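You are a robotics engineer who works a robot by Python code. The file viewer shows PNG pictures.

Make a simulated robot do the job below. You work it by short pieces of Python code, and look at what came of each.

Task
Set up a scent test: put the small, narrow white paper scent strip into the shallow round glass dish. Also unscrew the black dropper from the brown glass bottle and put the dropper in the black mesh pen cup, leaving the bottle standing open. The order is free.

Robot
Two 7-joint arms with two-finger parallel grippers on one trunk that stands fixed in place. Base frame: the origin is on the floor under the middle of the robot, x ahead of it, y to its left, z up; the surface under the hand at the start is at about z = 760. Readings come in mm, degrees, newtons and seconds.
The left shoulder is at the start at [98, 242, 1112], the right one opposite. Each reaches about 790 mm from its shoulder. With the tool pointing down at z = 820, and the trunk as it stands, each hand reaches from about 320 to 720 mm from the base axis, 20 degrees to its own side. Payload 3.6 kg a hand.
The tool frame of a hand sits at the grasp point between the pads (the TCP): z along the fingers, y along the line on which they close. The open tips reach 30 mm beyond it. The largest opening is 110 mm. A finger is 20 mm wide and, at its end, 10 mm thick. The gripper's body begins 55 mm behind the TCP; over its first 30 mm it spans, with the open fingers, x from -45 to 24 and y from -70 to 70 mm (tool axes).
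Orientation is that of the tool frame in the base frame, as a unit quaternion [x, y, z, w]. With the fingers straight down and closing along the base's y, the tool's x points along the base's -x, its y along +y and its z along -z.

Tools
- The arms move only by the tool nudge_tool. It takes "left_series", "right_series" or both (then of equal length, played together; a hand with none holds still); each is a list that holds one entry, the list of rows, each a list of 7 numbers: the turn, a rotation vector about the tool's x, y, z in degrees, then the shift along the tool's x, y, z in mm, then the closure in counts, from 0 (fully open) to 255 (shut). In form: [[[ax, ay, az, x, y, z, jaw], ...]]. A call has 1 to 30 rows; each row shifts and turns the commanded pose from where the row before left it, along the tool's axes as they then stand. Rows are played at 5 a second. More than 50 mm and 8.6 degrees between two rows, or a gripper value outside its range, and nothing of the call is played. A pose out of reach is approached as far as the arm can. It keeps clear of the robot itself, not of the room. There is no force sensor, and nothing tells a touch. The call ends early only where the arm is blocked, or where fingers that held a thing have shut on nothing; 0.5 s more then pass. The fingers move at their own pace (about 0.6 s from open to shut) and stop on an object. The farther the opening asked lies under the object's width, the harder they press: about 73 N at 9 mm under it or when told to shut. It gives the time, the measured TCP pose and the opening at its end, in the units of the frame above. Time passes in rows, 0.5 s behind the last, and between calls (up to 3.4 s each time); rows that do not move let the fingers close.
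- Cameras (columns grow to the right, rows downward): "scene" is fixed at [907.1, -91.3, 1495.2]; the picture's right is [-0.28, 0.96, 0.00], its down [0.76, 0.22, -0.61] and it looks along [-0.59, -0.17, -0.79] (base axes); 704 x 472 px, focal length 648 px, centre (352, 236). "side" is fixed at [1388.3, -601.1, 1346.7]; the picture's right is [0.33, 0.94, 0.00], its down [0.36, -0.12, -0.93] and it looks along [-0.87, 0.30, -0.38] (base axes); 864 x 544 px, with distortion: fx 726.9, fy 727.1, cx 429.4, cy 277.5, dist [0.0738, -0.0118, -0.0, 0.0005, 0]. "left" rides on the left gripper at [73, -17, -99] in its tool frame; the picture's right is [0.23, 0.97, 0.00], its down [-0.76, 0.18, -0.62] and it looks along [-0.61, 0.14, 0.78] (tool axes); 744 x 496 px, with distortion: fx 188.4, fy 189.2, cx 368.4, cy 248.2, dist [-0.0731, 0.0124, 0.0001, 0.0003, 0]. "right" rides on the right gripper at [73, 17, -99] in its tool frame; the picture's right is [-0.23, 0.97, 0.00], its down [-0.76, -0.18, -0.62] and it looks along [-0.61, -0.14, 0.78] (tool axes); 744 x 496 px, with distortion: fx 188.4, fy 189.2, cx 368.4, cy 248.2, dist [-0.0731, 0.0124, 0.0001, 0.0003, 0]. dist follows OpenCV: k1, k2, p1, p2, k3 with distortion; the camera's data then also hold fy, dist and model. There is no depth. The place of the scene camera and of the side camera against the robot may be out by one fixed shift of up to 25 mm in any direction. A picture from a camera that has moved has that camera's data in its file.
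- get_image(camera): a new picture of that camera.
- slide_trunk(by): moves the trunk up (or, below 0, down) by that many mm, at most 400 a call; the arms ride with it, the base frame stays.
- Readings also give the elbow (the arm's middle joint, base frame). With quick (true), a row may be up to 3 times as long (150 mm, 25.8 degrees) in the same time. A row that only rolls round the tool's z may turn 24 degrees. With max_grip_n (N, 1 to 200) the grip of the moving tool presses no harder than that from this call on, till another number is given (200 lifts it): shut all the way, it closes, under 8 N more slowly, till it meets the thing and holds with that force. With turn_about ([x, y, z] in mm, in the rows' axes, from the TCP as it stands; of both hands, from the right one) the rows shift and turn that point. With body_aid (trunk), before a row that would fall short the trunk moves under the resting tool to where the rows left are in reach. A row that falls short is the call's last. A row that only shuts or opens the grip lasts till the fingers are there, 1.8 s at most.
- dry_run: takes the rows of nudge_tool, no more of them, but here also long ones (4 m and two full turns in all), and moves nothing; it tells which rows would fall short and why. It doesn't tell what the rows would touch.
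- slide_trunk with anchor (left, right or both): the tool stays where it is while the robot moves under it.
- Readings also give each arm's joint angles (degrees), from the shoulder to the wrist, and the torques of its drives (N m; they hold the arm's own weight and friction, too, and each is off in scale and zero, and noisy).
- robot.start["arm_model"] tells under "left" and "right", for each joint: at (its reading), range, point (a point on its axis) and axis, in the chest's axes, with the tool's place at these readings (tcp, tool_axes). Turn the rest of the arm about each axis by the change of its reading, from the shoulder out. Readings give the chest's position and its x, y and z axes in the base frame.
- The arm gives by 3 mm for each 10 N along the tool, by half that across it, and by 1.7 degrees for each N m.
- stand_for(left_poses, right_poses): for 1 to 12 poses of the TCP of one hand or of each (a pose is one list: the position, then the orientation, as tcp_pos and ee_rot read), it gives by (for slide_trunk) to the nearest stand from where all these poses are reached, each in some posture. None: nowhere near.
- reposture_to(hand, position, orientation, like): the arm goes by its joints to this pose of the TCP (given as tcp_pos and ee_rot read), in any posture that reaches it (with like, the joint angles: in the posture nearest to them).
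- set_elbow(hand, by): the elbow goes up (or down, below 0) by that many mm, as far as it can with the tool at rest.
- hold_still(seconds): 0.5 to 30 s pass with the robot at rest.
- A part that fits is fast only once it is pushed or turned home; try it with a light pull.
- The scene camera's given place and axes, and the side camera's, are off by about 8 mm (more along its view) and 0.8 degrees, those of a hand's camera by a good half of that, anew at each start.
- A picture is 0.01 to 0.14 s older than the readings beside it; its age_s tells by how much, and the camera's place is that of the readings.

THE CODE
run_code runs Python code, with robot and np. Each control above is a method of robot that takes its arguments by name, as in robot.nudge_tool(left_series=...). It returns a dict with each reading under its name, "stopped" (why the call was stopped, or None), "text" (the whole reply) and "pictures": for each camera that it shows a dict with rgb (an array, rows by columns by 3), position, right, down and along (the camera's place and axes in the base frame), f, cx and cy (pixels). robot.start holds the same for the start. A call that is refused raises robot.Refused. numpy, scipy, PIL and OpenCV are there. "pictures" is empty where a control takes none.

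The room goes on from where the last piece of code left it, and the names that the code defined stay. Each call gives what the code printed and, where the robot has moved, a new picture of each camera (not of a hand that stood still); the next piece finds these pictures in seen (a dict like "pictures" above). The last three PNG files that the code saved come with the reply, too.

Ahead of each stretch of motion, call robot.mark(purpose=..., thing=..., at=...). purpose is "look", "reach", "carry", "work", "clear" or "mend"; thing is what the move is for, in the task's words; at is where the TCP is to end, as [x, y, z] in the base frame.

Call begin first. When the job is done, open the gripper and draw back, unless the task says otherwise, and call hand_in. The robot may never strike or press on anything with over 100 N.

Request:
begin()

```text
The code runs in /workdir/runs/start0.
time: 0.0
left_tcp_pos: [412.5, 11.9, 1060.5]
left_ee_rot: [-0.001, 1.0, 0.001, 0.0]
left_width: 110.2
left_joint angles: [129.8, 15.8, -93.5, 104.8, 150.0, -106.0, 121.1]
left_joint torques: [11.94, 1.96, 6.73, -1.21, 0.08, 0.11, 0.11]
left_elbow: [374.8, 299.4, 1251.7]
right_tcp_pos: [404.0, -405.0, 1055.2]
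right_ee_rot: [-0.001, 1.0, -0.001, 0.0]
right_width: 109.7
right_joint angles: [103.5, 79.6, -64.7, 115.0, 163.9, -150.2, 99.8]
right_joint torques: [8.63, 0.21, 6.39, -1.18, 0.06, -0.02, 0.09]
right_elbow: [179.8, -544.8, 1128.9]
trunk travel left (down, up): [-229.0, 534.0]
chest position: [80.0, -0.5, 1116.4]
chest axes: [[0.9758, 0.0, -0.2184], [0.0, 1.0, 0.0002], [0.2184, -0.0002, 0.9758]]
at 0 s; pictures: scene, right, left, side
```

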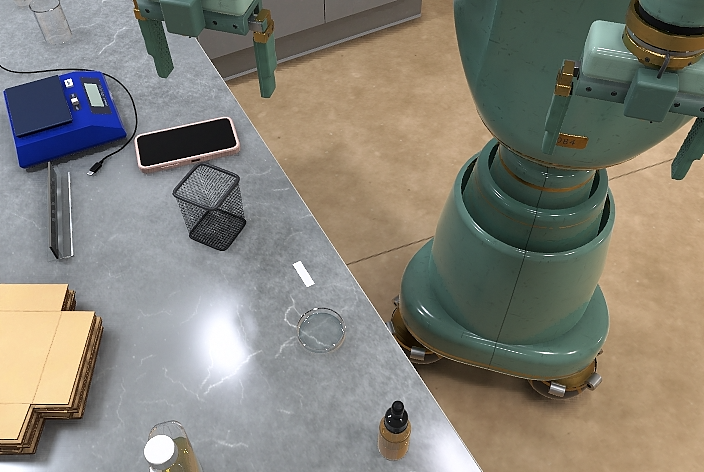

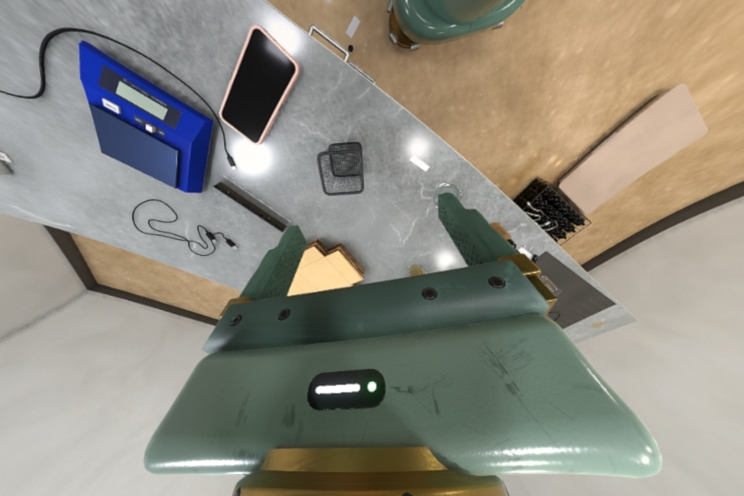

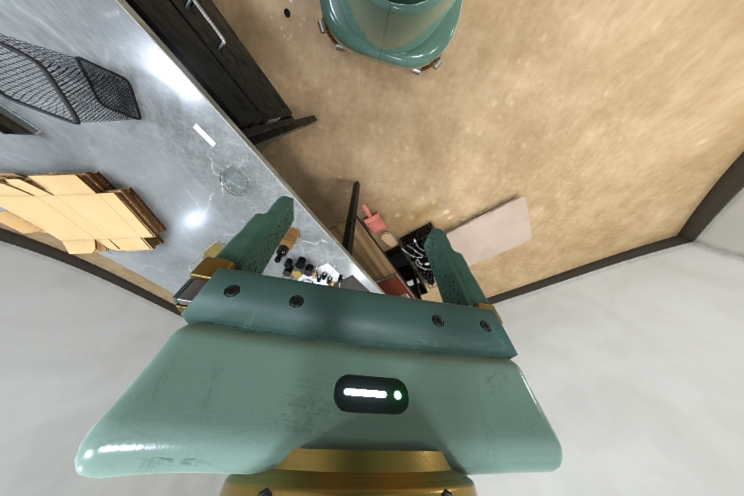

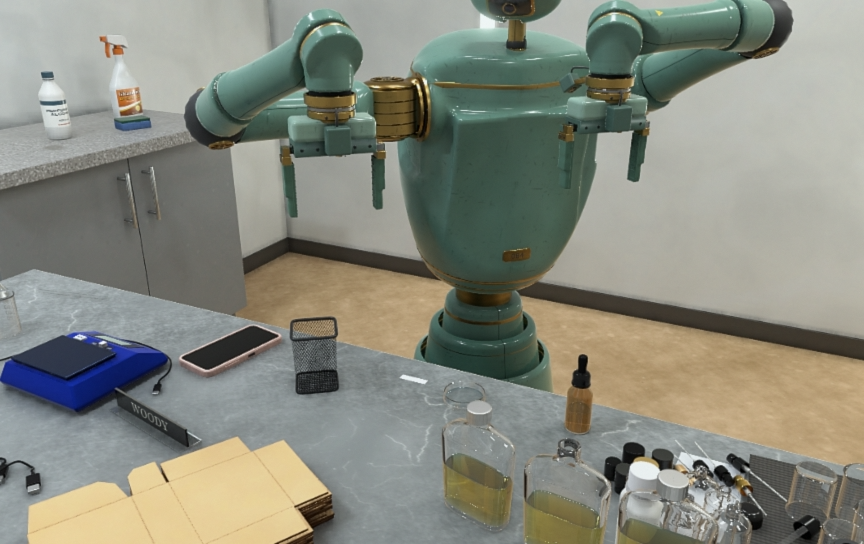

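```python
import cv2, json
from PIL import Image
S=robot.start
print(S.keys())
for k,v in S['pictures'].items():
    print(k,{a:(b if a!='rgb' else b.shape) for a,b in v.items()})
print(S['arm_model'])
def crop(p,x0,y0,x1,y1,s,name):
    im=Image.fromarray(p['rgb'][y0:y1,x0:x1]).resize(((x1-x0)*s,(y1-y0)*s),Image.BICUBIC); im.save(name)
P=S['pictures']
crop(P['scene'],260,230,440,472,5,'a.png')
crop(P['side'],380,330,680,500,4,'b.png')
crop(P['scene'],150,140,270,270,7,'c.png')
```

```text
dict_keys(['stopped', 'text', 'time', 'left_tcp_pos', 'left_ee_rot', 'left_width', 'left_joint angles', 'left_joint torques', 'left_elbow', 'right_tcp_pos', 'right_ee_rot', 'right_width', 'right_joint angles', 'right_joint torques', 'right_elbow', 'trunk travel left (down, up)', 'chest position', 'chest axes', 'pictures', 'arm_model'])
scene {'position': array([ 907.1,  -91.3, 1495.2]), 'right': array([-0.2778,  0.9606,  0.    ]), 'down': array([ 0.7607,  0.2199, -0.6107]), 'along': array([-0.5867, -0.1696, -0.7918]), 'f': 648.4, 'cx': 352.0, 'cy': 236.0, 'age_s': 0.033, 'rgb': (472, 704, 3)}
right {'position': array([ 331.2, -387.8, 1154.2]), 'right': array([ 0.227 ,  0.9739, -0.0012]), 'down': array([ 0.7617, -0.1767,  0.6235]), 'along': array([ 0.6069, -0.1424, -0.7819]), 'f': 188.4, 'cx': 368.4, 'cy': 248.2, 'fy': 189.2, 'dist': array([-0.0731,  0.0124,  0.0001,  0.0003,  0.    ]), 'model': 'radial', 'age_s': 0.041, 'rgb': (496, 744, 3)}
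left {'position': array([ 338.5,   -4.3, 1159.6]), 'right': array([-2.264e-01,  9.741e-01, -4.000e-04]), 'down': array([0.7624, 0.1774, 0.6224]), 'along': array([ 0.6063,  0.1407, -0.7827]), 'f': 188.4, 'cx': 368.4, 'cy': 248.2, 'fy': 189.2, 'dist': array([-0.0731,  0.0124,  0.0001,  0.0003,  0.    ]), 'model': 'radial', 'age_s': 0.049, 'rgb': (496, 744, 3)}
side {'position': array([1388.3, -601.1, 1346.7]), 'right': array([0.3284, 0.9445, 0.    ]), 'down': array([ 0.3571, -0.1242, -0.9258]), 'along': array([-0.8744,  0.304 , -0.3781]), 'f': 726.9, 'cx': 429.4, 'cy': 277.5, 'fy': 727.1, 'dist': array([ 0.0738, -0.0118, -0.    ,  0.0005,  0.    ]), 'model': 'radial', 'age_s': 0.037, 'rgb': (544, 864, 3)}
{'left': {'at': [129.85, 15.85, -93.5, 104.79, 149.95, -105.96, 121.11], 'range': [[-66.0, 170.0], [-23.0, 147.0], [-147.0, 147.0], [2.0, 144.0], [-164.0, 164.0], [-164.0, 164.0], [-172.0, 172.0]], 'point': [[19.3, 173.9, 0.1], [19.3, 241.9, 0.1], [88.4, 267.5, 57.8], [256.9, 299.1, 196.3], [284.3, 207.7, 211.5], [294.4, 12.2, 205.0], [306.4, 12.2, 151.3]], 'axis': [[0.0, -1.0, 0.0002], [-0.6412, 0.0002, 0.7674], [-0.7382, -0.2731, -0.6168], [0.6272, 0.0585, -0.7766], [-0.0516, 0.9981, 0.0335], [-0.8329, 0.4471, 0.3262], [-0.2183, 0.0001, 0.9759]], 'slides': [False, False, False, False, False, False, False], 'tcp': [335.9, 12.2, 19.6], 'tool_axes': [[-0.9759, -0.0004, -0.2183], [-0.0004, 1.0, -0.0002], [0.2183, -0.0001, -0.9759]]}, 'right': {'at': [103.55, 79.63, -64.67, 115.01, 163.86, -150.22, 99.8], 'range': [[-66.0, 170.0], [-23.0, 147.0], [-147.0, 147.0], [2.0, 144.0], [-164.0, 164.0], [-164.0, 164.0], [-172.0, 172.0]], 'point': [[19.3, -173.5, 0.2], [19.3, -241.5, 0.2], [35.7, -333.6, 4.2], [96.2, -543.7, 31.7], [167.2, -515.7, 91.0], [288.2, -405.4, 198.3], [300.3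, -405.5, 144.7]], 'axis': [[0.0, -1.0, 0.0002], [0.2348, -0.0002, -0.9721], [0.1749, -0.9837, 0.0424], [-0.6213, -0.0768, 0.7798], [0.6182, 0.5634, 0.5481], [0.9419, 0.1477, -0.3016], [0.2188, -0.002, -0.9758]], 'slides': [False, False, False, False, False, False, False], 'tcp': [329.8, -405.8, 12.9], 'tool_axes': [[-0.9758, -0.0015, -0.2188], [-0.0011, 1.0, -0.0023], [0.2188, -0.002, -0.9758]]}}
at 0 s; pictures: a.png, b.png, c.png
```

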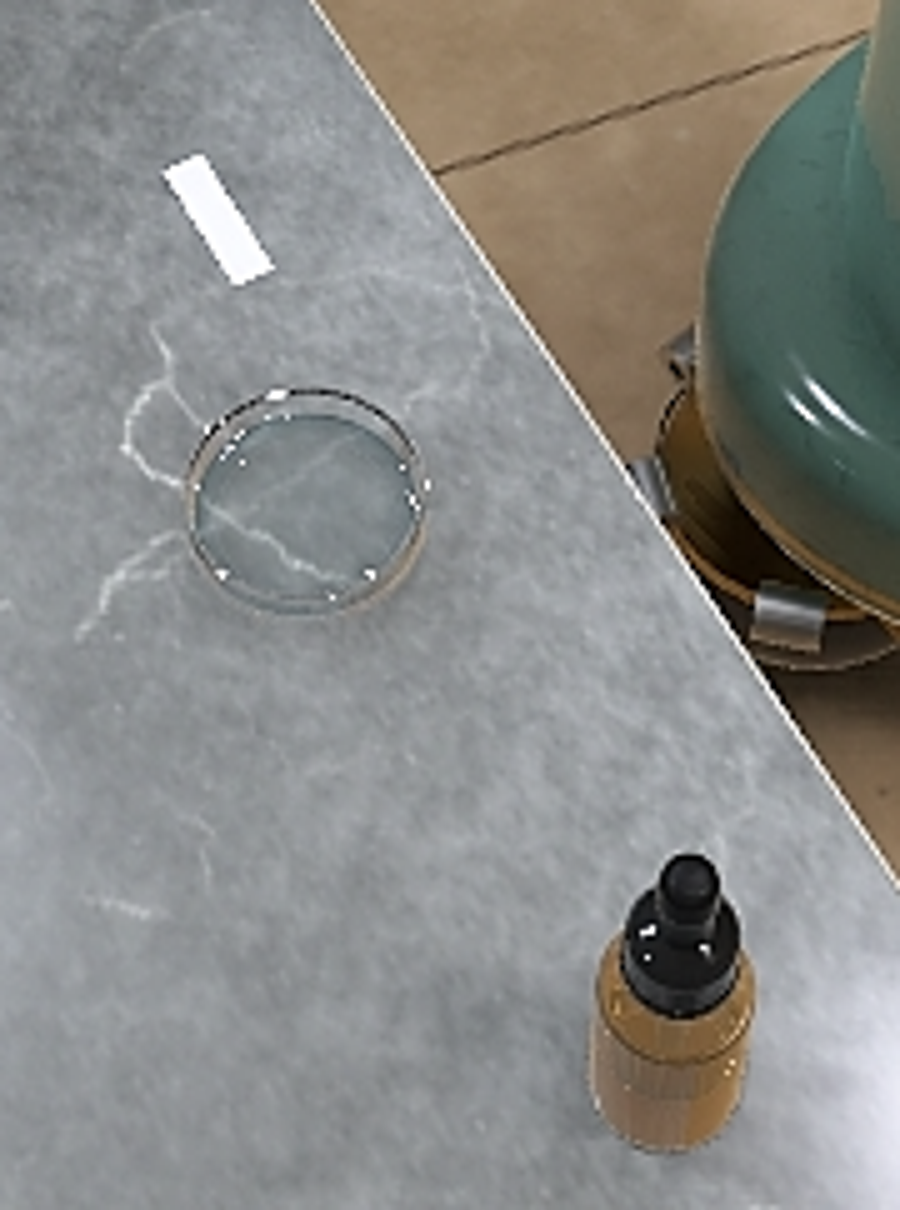

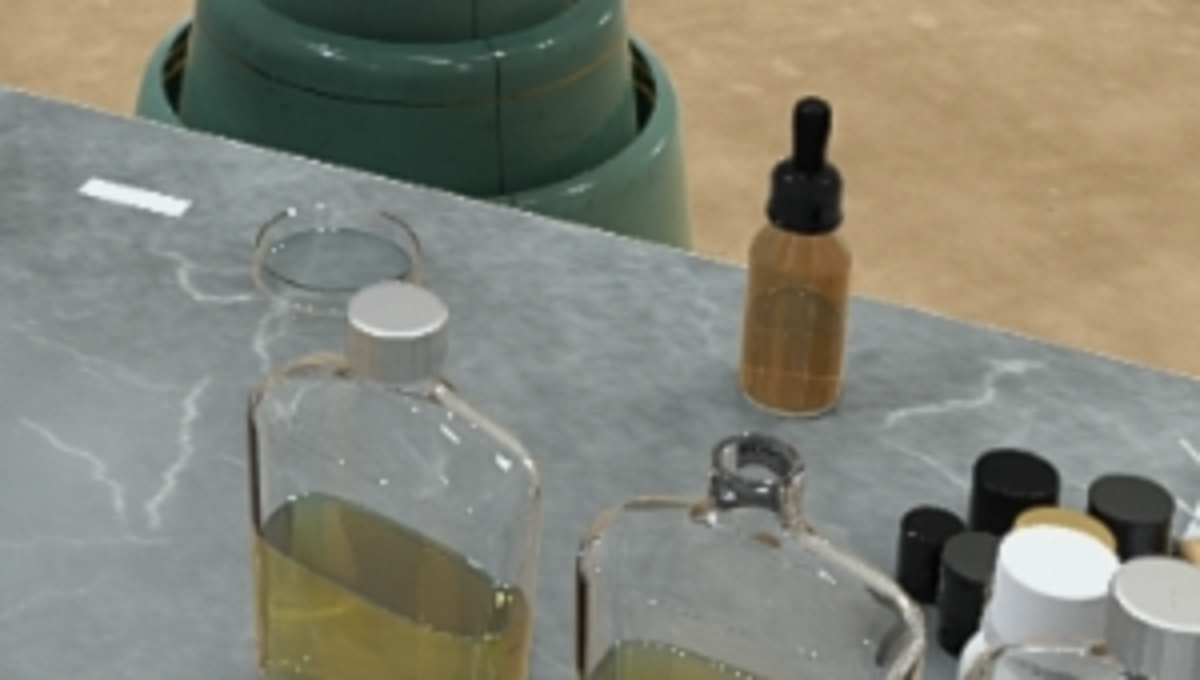

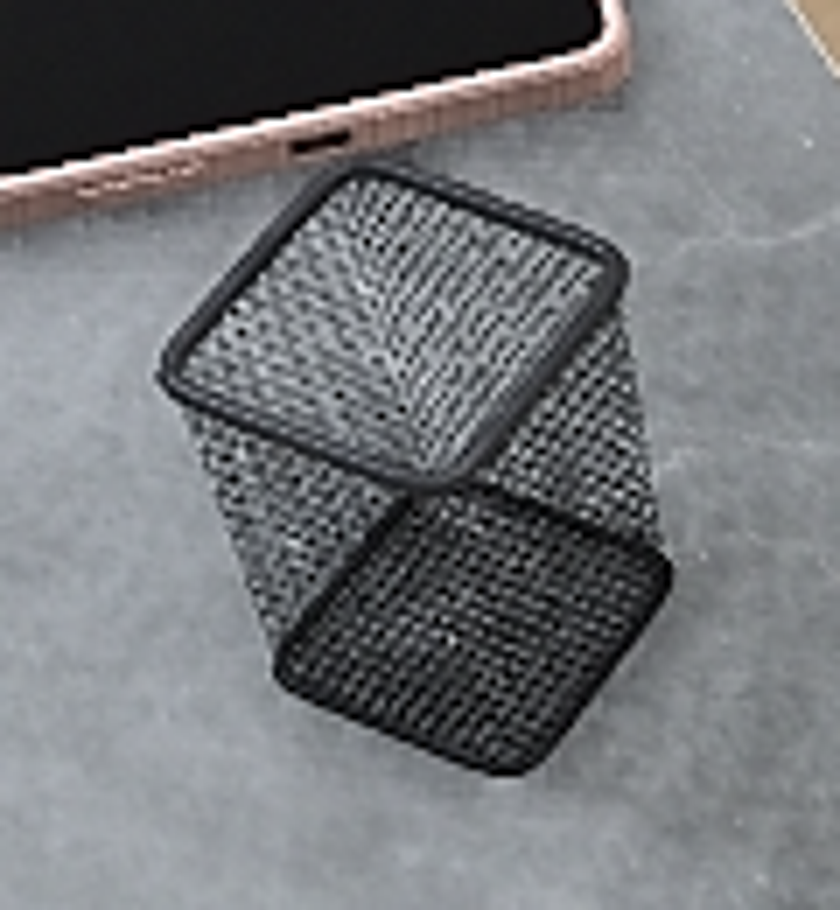

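```python
from scipy.spatial.transform import Rotation as Rot
from scipy.optimize import least_squares
np.set_printoptions(precision=2,suppress=True,linewidth=150)
def K(p): return np.array([[p['f'],0,p['cx']],[0,p.get('fy',p['f']),p['cy']],[0,0,1.]])
def RC(p): return np.array([p['right'],p['down'],p['along']]).T
def undist(p,u,v):
    x=(u-p['cx'])/p['f']; y=(v-p['cy'])/p.get('fy',p['f'])
    if 'dist' in p:
        k1,k2,p1,p2,k3=p['dist']; x0,y0=x,y
        for i in range(200):
            r2=x*x+y*y; rad=1+k1*r2+k2*r2*r2+k3*r2**3
            x=(x0-2*p1*x*y-p2*(r2+2*x*x))/rad; y=(y0-p1*(r2+2*y*y)-2*p2*x*y)/rad
    return np.array([x,y,1.])
def ray(p,u,v):
    d=RC(p)@undist(p,u,v); return np.array(p['position'],float),d/np.linalg.norm(d)
def proj(p,X):
    X=np.asarray(X,float); c=(X-p['position'])@RC(p); x=c[...,0]/c[...,2]; y=c[...,1]/c[...,2]
    if 'dist' in p:
        k1,k2,p1,p2,k3=p['dist']; r2=x*x+y*y; rad=1+k1*r2+k2*r2*r2+k3*r2**3
        x,y=x*rad+2*p1*x*y+p2*(r2+2*x*x), y*rad+p1*(r2+2*y*y)+2*p2*x*y
    return np.stack([p['cx']+p['f']*x,p['cy']+p.get('fy',p['f'])*y],-1)
def onz(p,u,v,z):
    o,d=ray(p,u,v); return o+d*(z-o[2])/d[2]
def tri(obs):
    A=np.zeros((3,3));b=np.zeros(3)
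    for p,u,v in obs:
        o,d=ray(p,u,v); M=np.eye(3)-np.outer(d,d); A+=M;b+=M@o
    X=np.linalg.solve(A,b)
    return X,[np.round(proj(p,X)-[u,v],1) for p,u,v in obs]
crop(P['right'],290,120,490,250,5,'a.png')
crop(P['left'],170,100,370,300,5,'b.png')
crop(P['side'],270,300,450,410,6,'c.png')
sc,sd,L,R=P['scene'],P['side'],P['left'],P['right']
print('strip',tri([(sc,303.7,273.8),(sd,413.8,379.5),(R,419.5,163),(L,204.5,135.5)]))
for p,u,v in [(sc,303.7,273.8),(sd,413.8,379.5),(R,419.5,163),(L,204.5,135.5)]: print(onz(p,u,v,760))
print('dish',tri([(sc,321.5,332.5),(sd,464.5,396),(L,234,180)]))
print('bulb top',tri([(sc,398,405.5),(sd,583,356)]))
print('bottle base',onz(sc,393.5,447,760),onz(sd,578,428,760))
```

```text
strip (array([ 446.66, -300.99,  766.4 ]), [array([-5.7, -2. ]), array([-0.9,  3.1]), array([ 5.7, -1.6]), array([-0.7, -0.7])])
[ 443.57 -294.19  760.  ]
[ 427.67 -293.35  760.  ]
[ 449.12 -310.99  760.  ]
[ 449.4  -304.84  760.  ]
dish (array([ 525.34, -245.72,  774.65]), [array([-2.9, -5.1]), array([0.2, 1.3]), array([3.2, 1.7])])
bulb top (array([ 641.43, -121.63,  879.71]), [array([-1.3, -2.4]), array([1.8, 0.9])])
bottle base [ 642.17 -118.44  760.  ] [ 630.59 -115.78  760.  ]
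at 0 s; pictures: a.png, b.png, c.png
```

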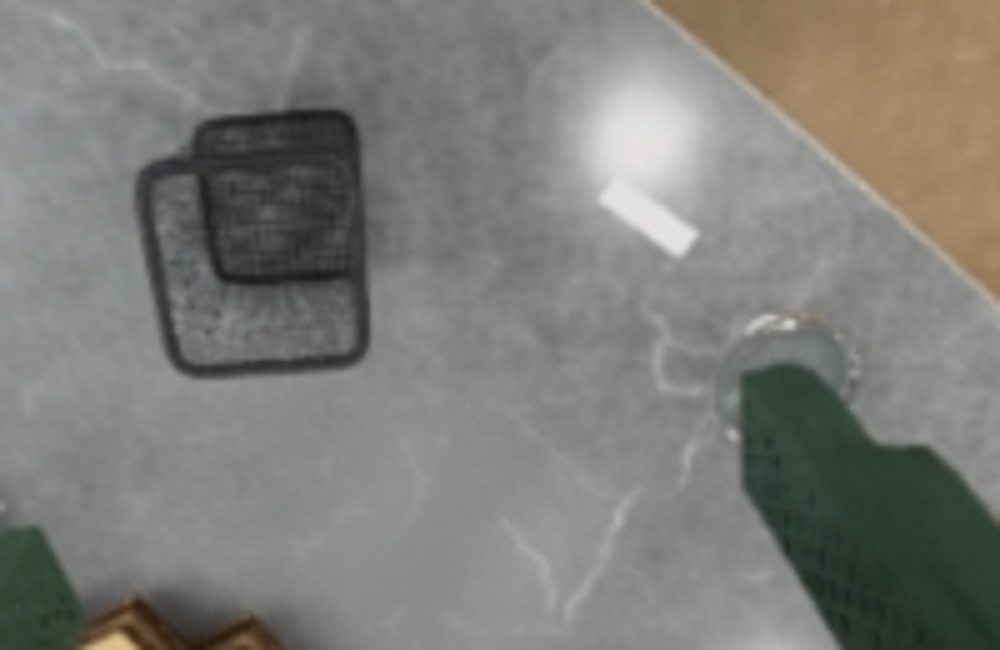

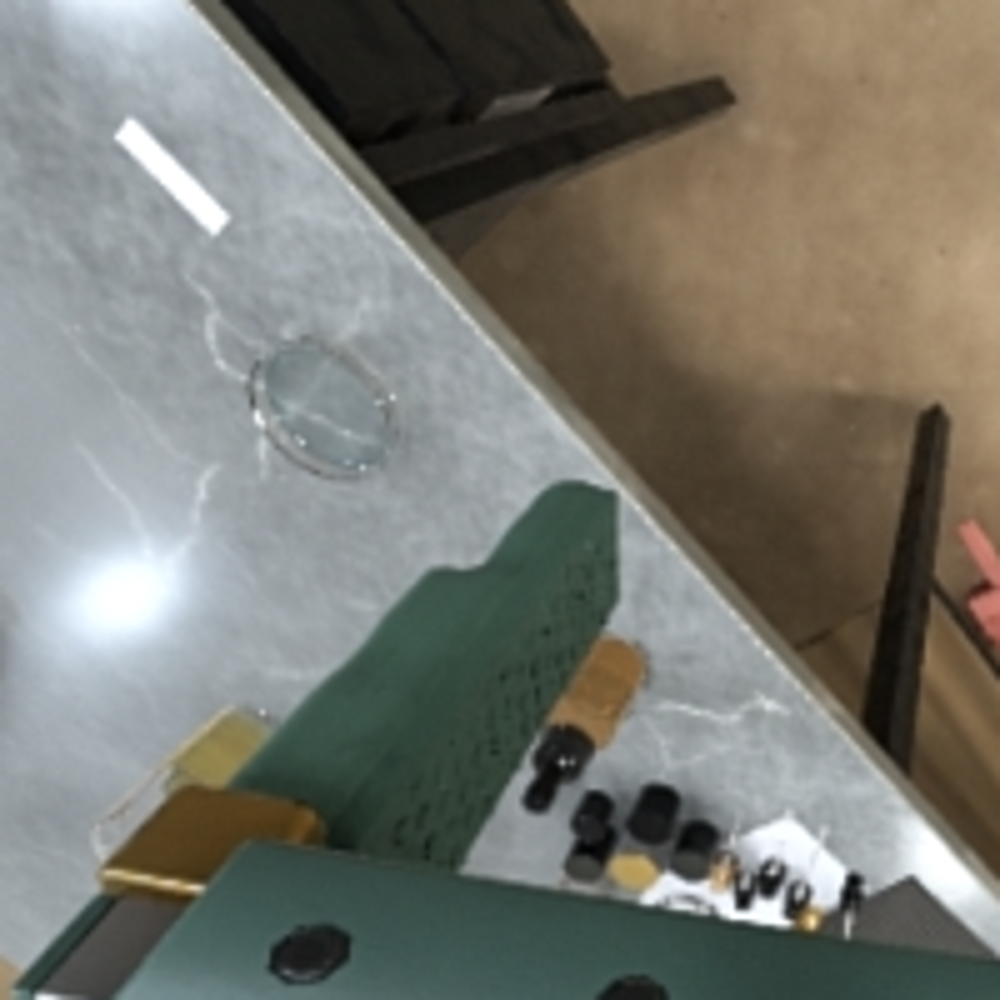

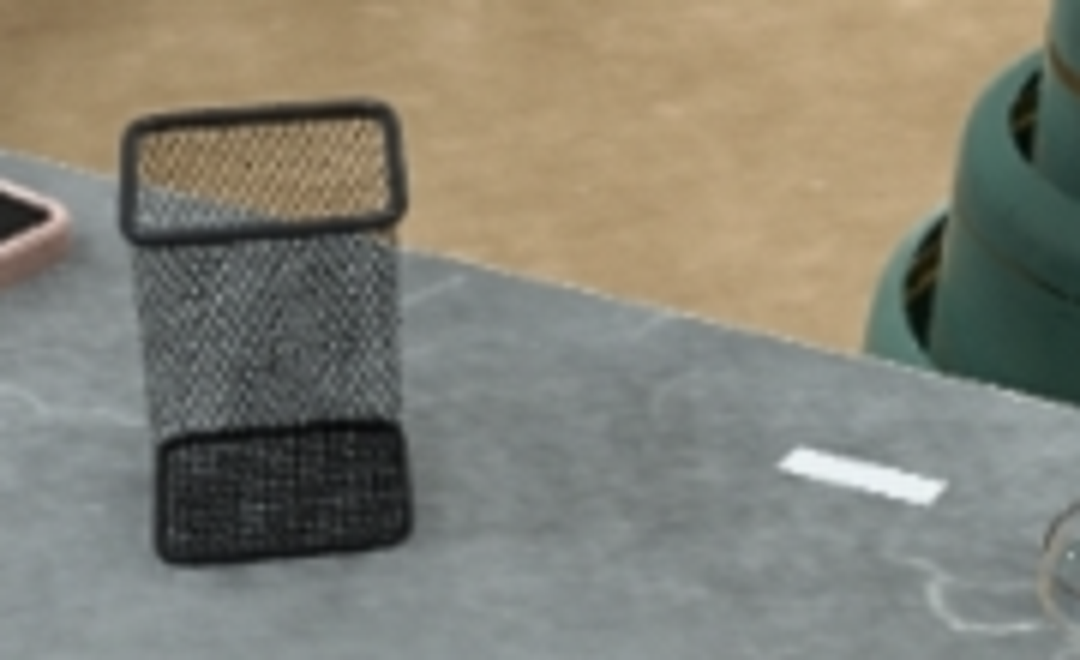

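```python
def gcrop(p,x0,y0,x1,y1,s,name,step=10,pts=None,gamma=1.0):
    from PIL import ImageDraw
    a=p['rgb'][y0:y1,x0:x1]
    if gamma!=1: a=(255*(a/255.)**gamma).astype(np.uint8)
    im=Image.fromarray(a).resize(((x1-x0)*s,(y1-y0)*s),Image.BICUBIC); d=ImageDraw.Draw(im)
    for x in range((x0//step+1)*step,x1,step):
        d.line([((x-x0)*s,0),((x-x0)*s,8)],fill=(255,0,0)); d.text(((x-x0)*s+2,8),str(x),fill=(255,0,0))
    for y in range((y0//step+1)*step,y1,step):
        d.line([(0,(y-y0)*s),(8,(y-y0)*s)],fill=(255,0,0)); d.text((10,(y-y0)*s-5),str(y),fill=(255,0,0))
    if pts is not None:
        for u,v in pts:
            X,Y=(u-x0)*s,(v-y0)*s; d.ellipse([X-2,Y-2,X+2,Y+2],fill=(255,0,255))
    im.save(name)
def tool(r,h): return np.array(r[h+'_tcp_pos'],float),Rot.from_quat(r[h+'_ee_rot'])
def tips(r,h):
    t,q=tool(r,h); w=r[h+'_width']/2
    return np.array([t+q.apply([x,s*(w+dy),30]) for s in(-1,1) for x in(-10,10) for dy in (0,10)])
T=np.vstack([tips(S,'left'),tips(S,'right')])
gcrop(sc,120,0,300,120,6,'a.png',pts=proj(sc,T))
gcrop(sc,520,40,704,200,6,'b.png',pts=proj(sc,T))
gcrop(sd,260,60,680,240,3,'c.png',step=20,pts=proj(sd,T))
```

```text
at 0 s; pictures: a.png, b.png, c.png
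```

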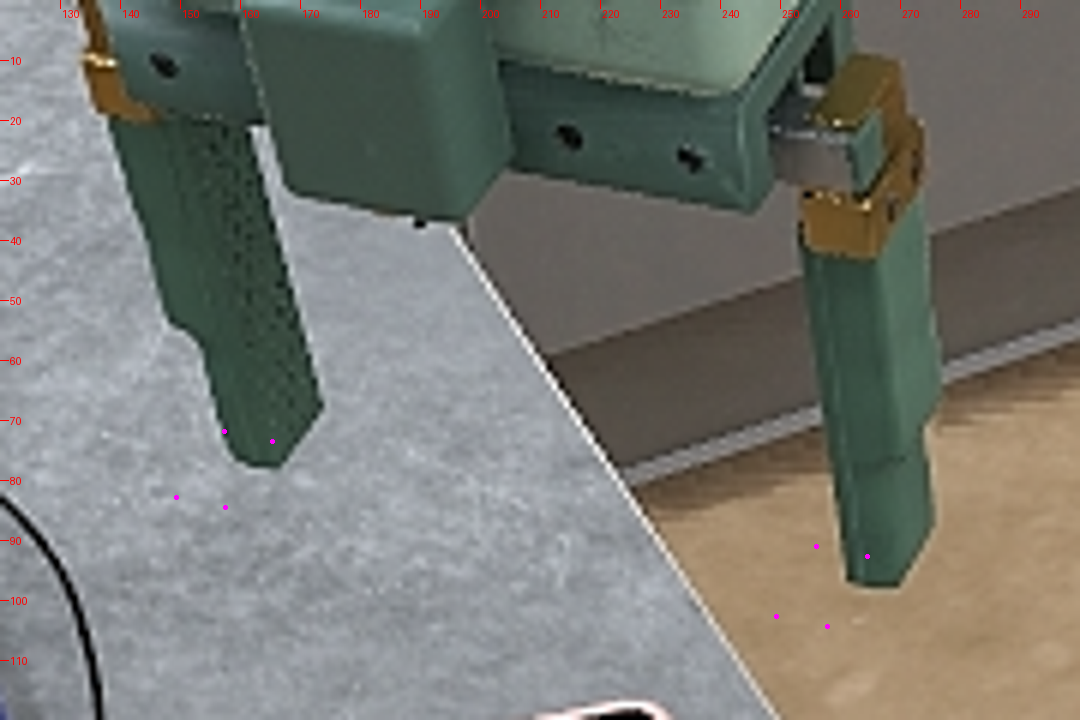

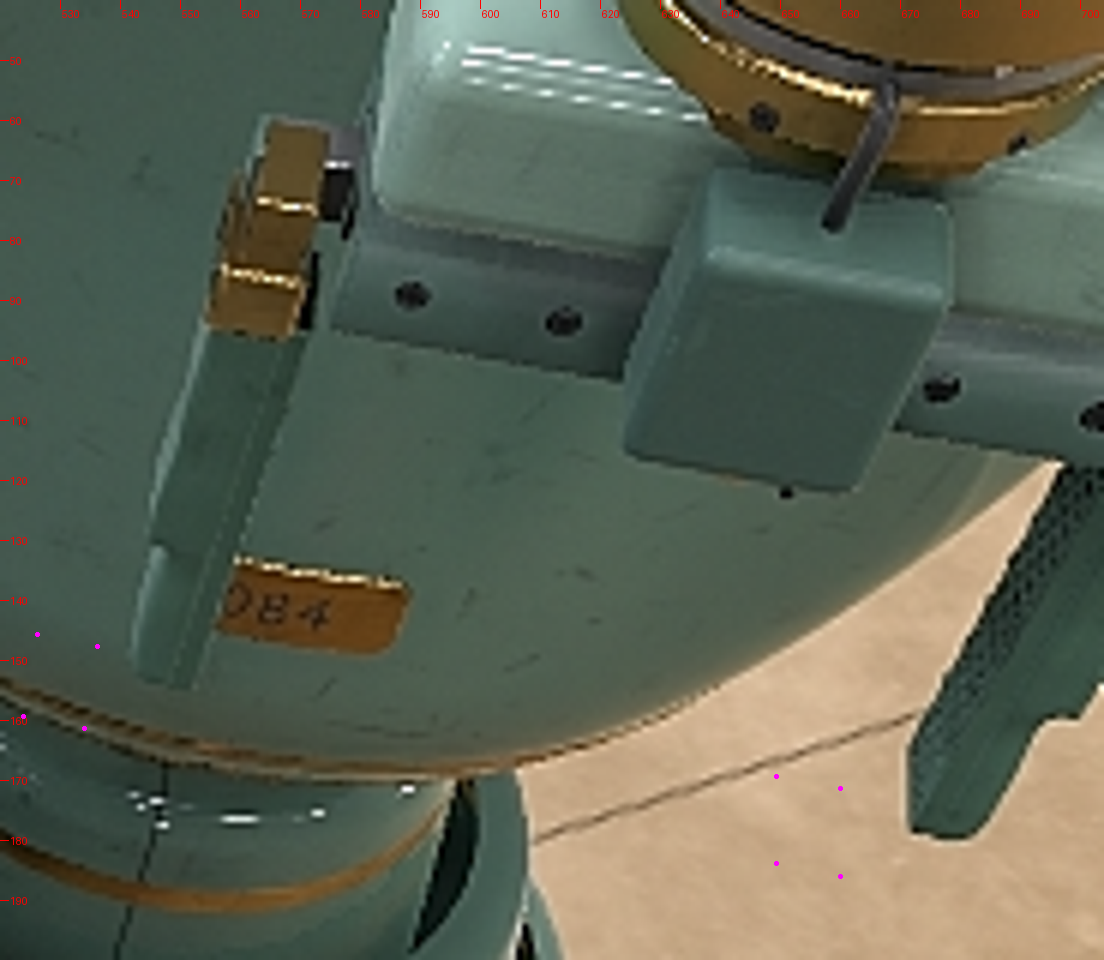

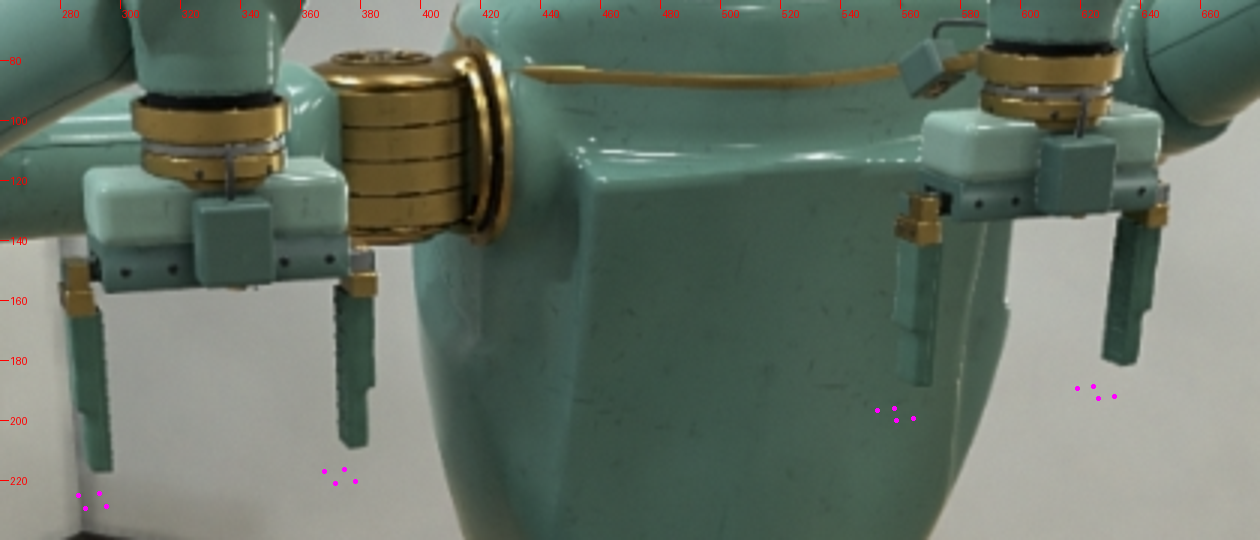

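```python
gcrop(R,260,170,500,280,5,'a.png',pts=proj(R,tips(S,'right')),gamma=.7)
gcrop(L,240,170,480,280,5,'b.png',pts=proj(L,tips(S,'left')),gamma=.7)
gcrop(sc,0,50,260,290,4,'c.png',step=20)
```

```text
at 0 s; pictures: a.png, b.png, c.png
```

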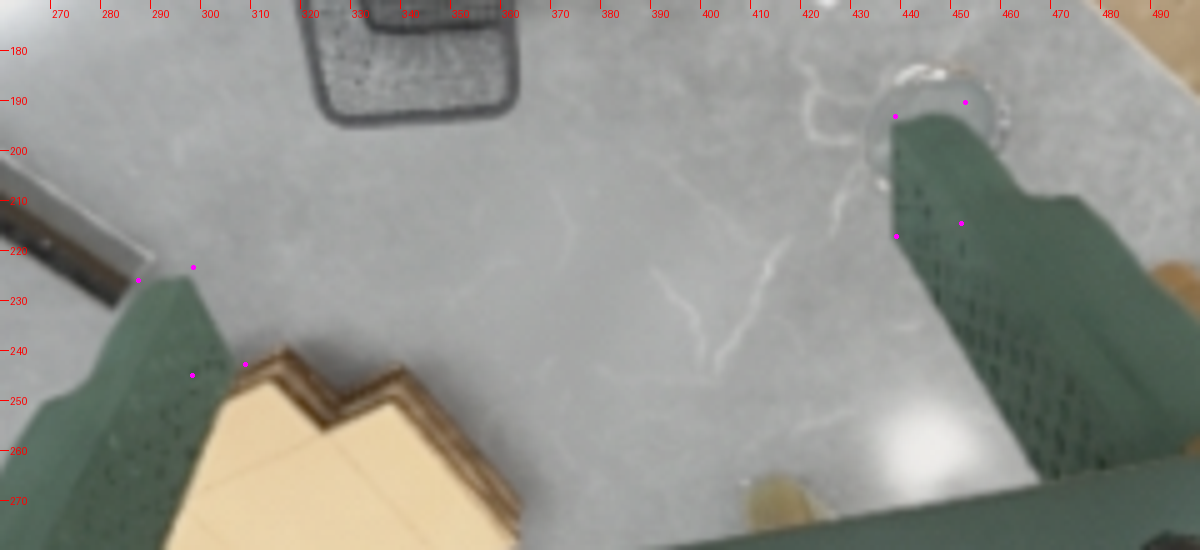

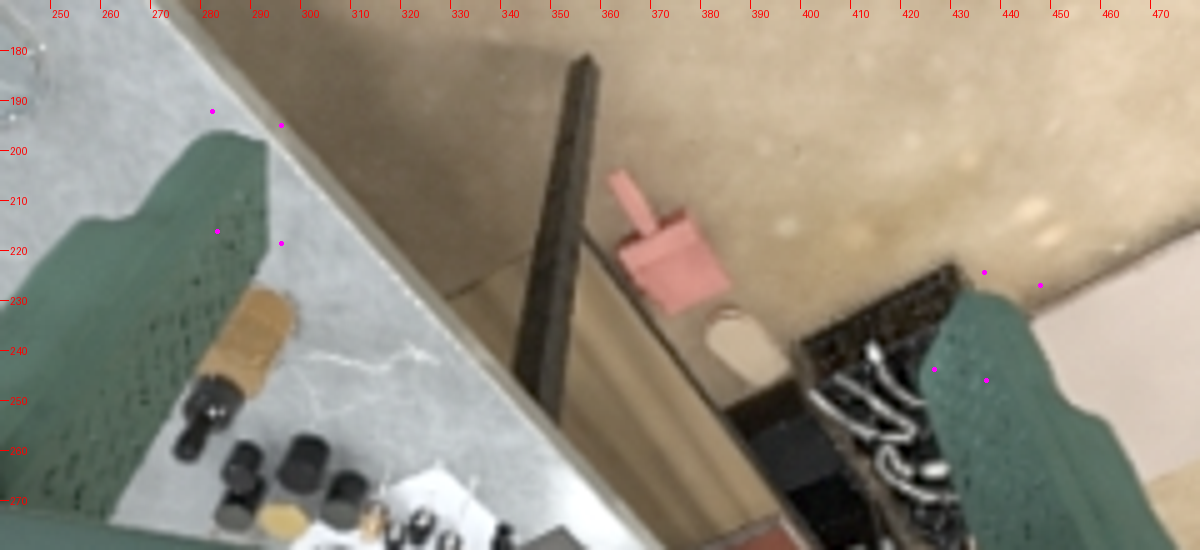

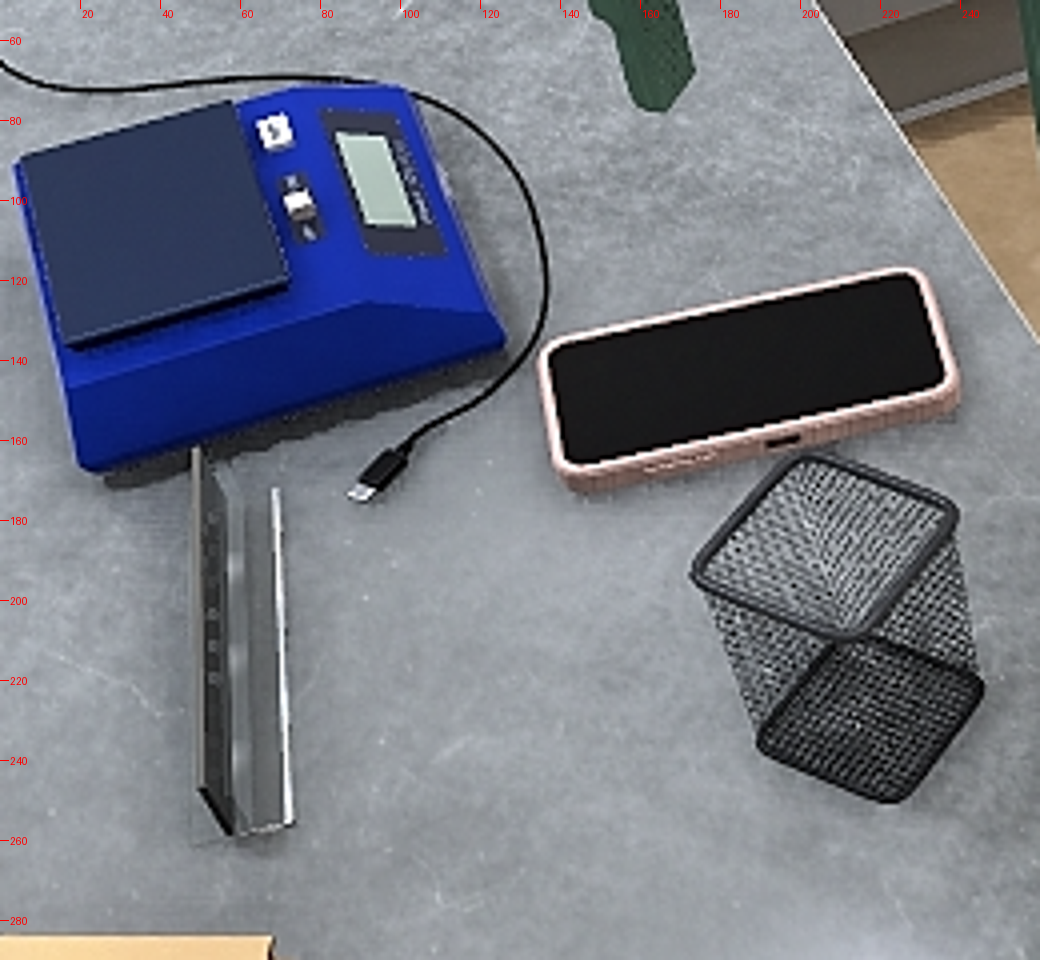

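```python
gcrop(R,60,10,380,290,4,'a.png',step=20)
gcrop(sd,0,300,360,544,4,'b.png',step=20)
gcrop(L,0,20,260,270,4,'c.png',step=20)
```

```text
at 0 s; pictures: a.png, b.png, c.png
```

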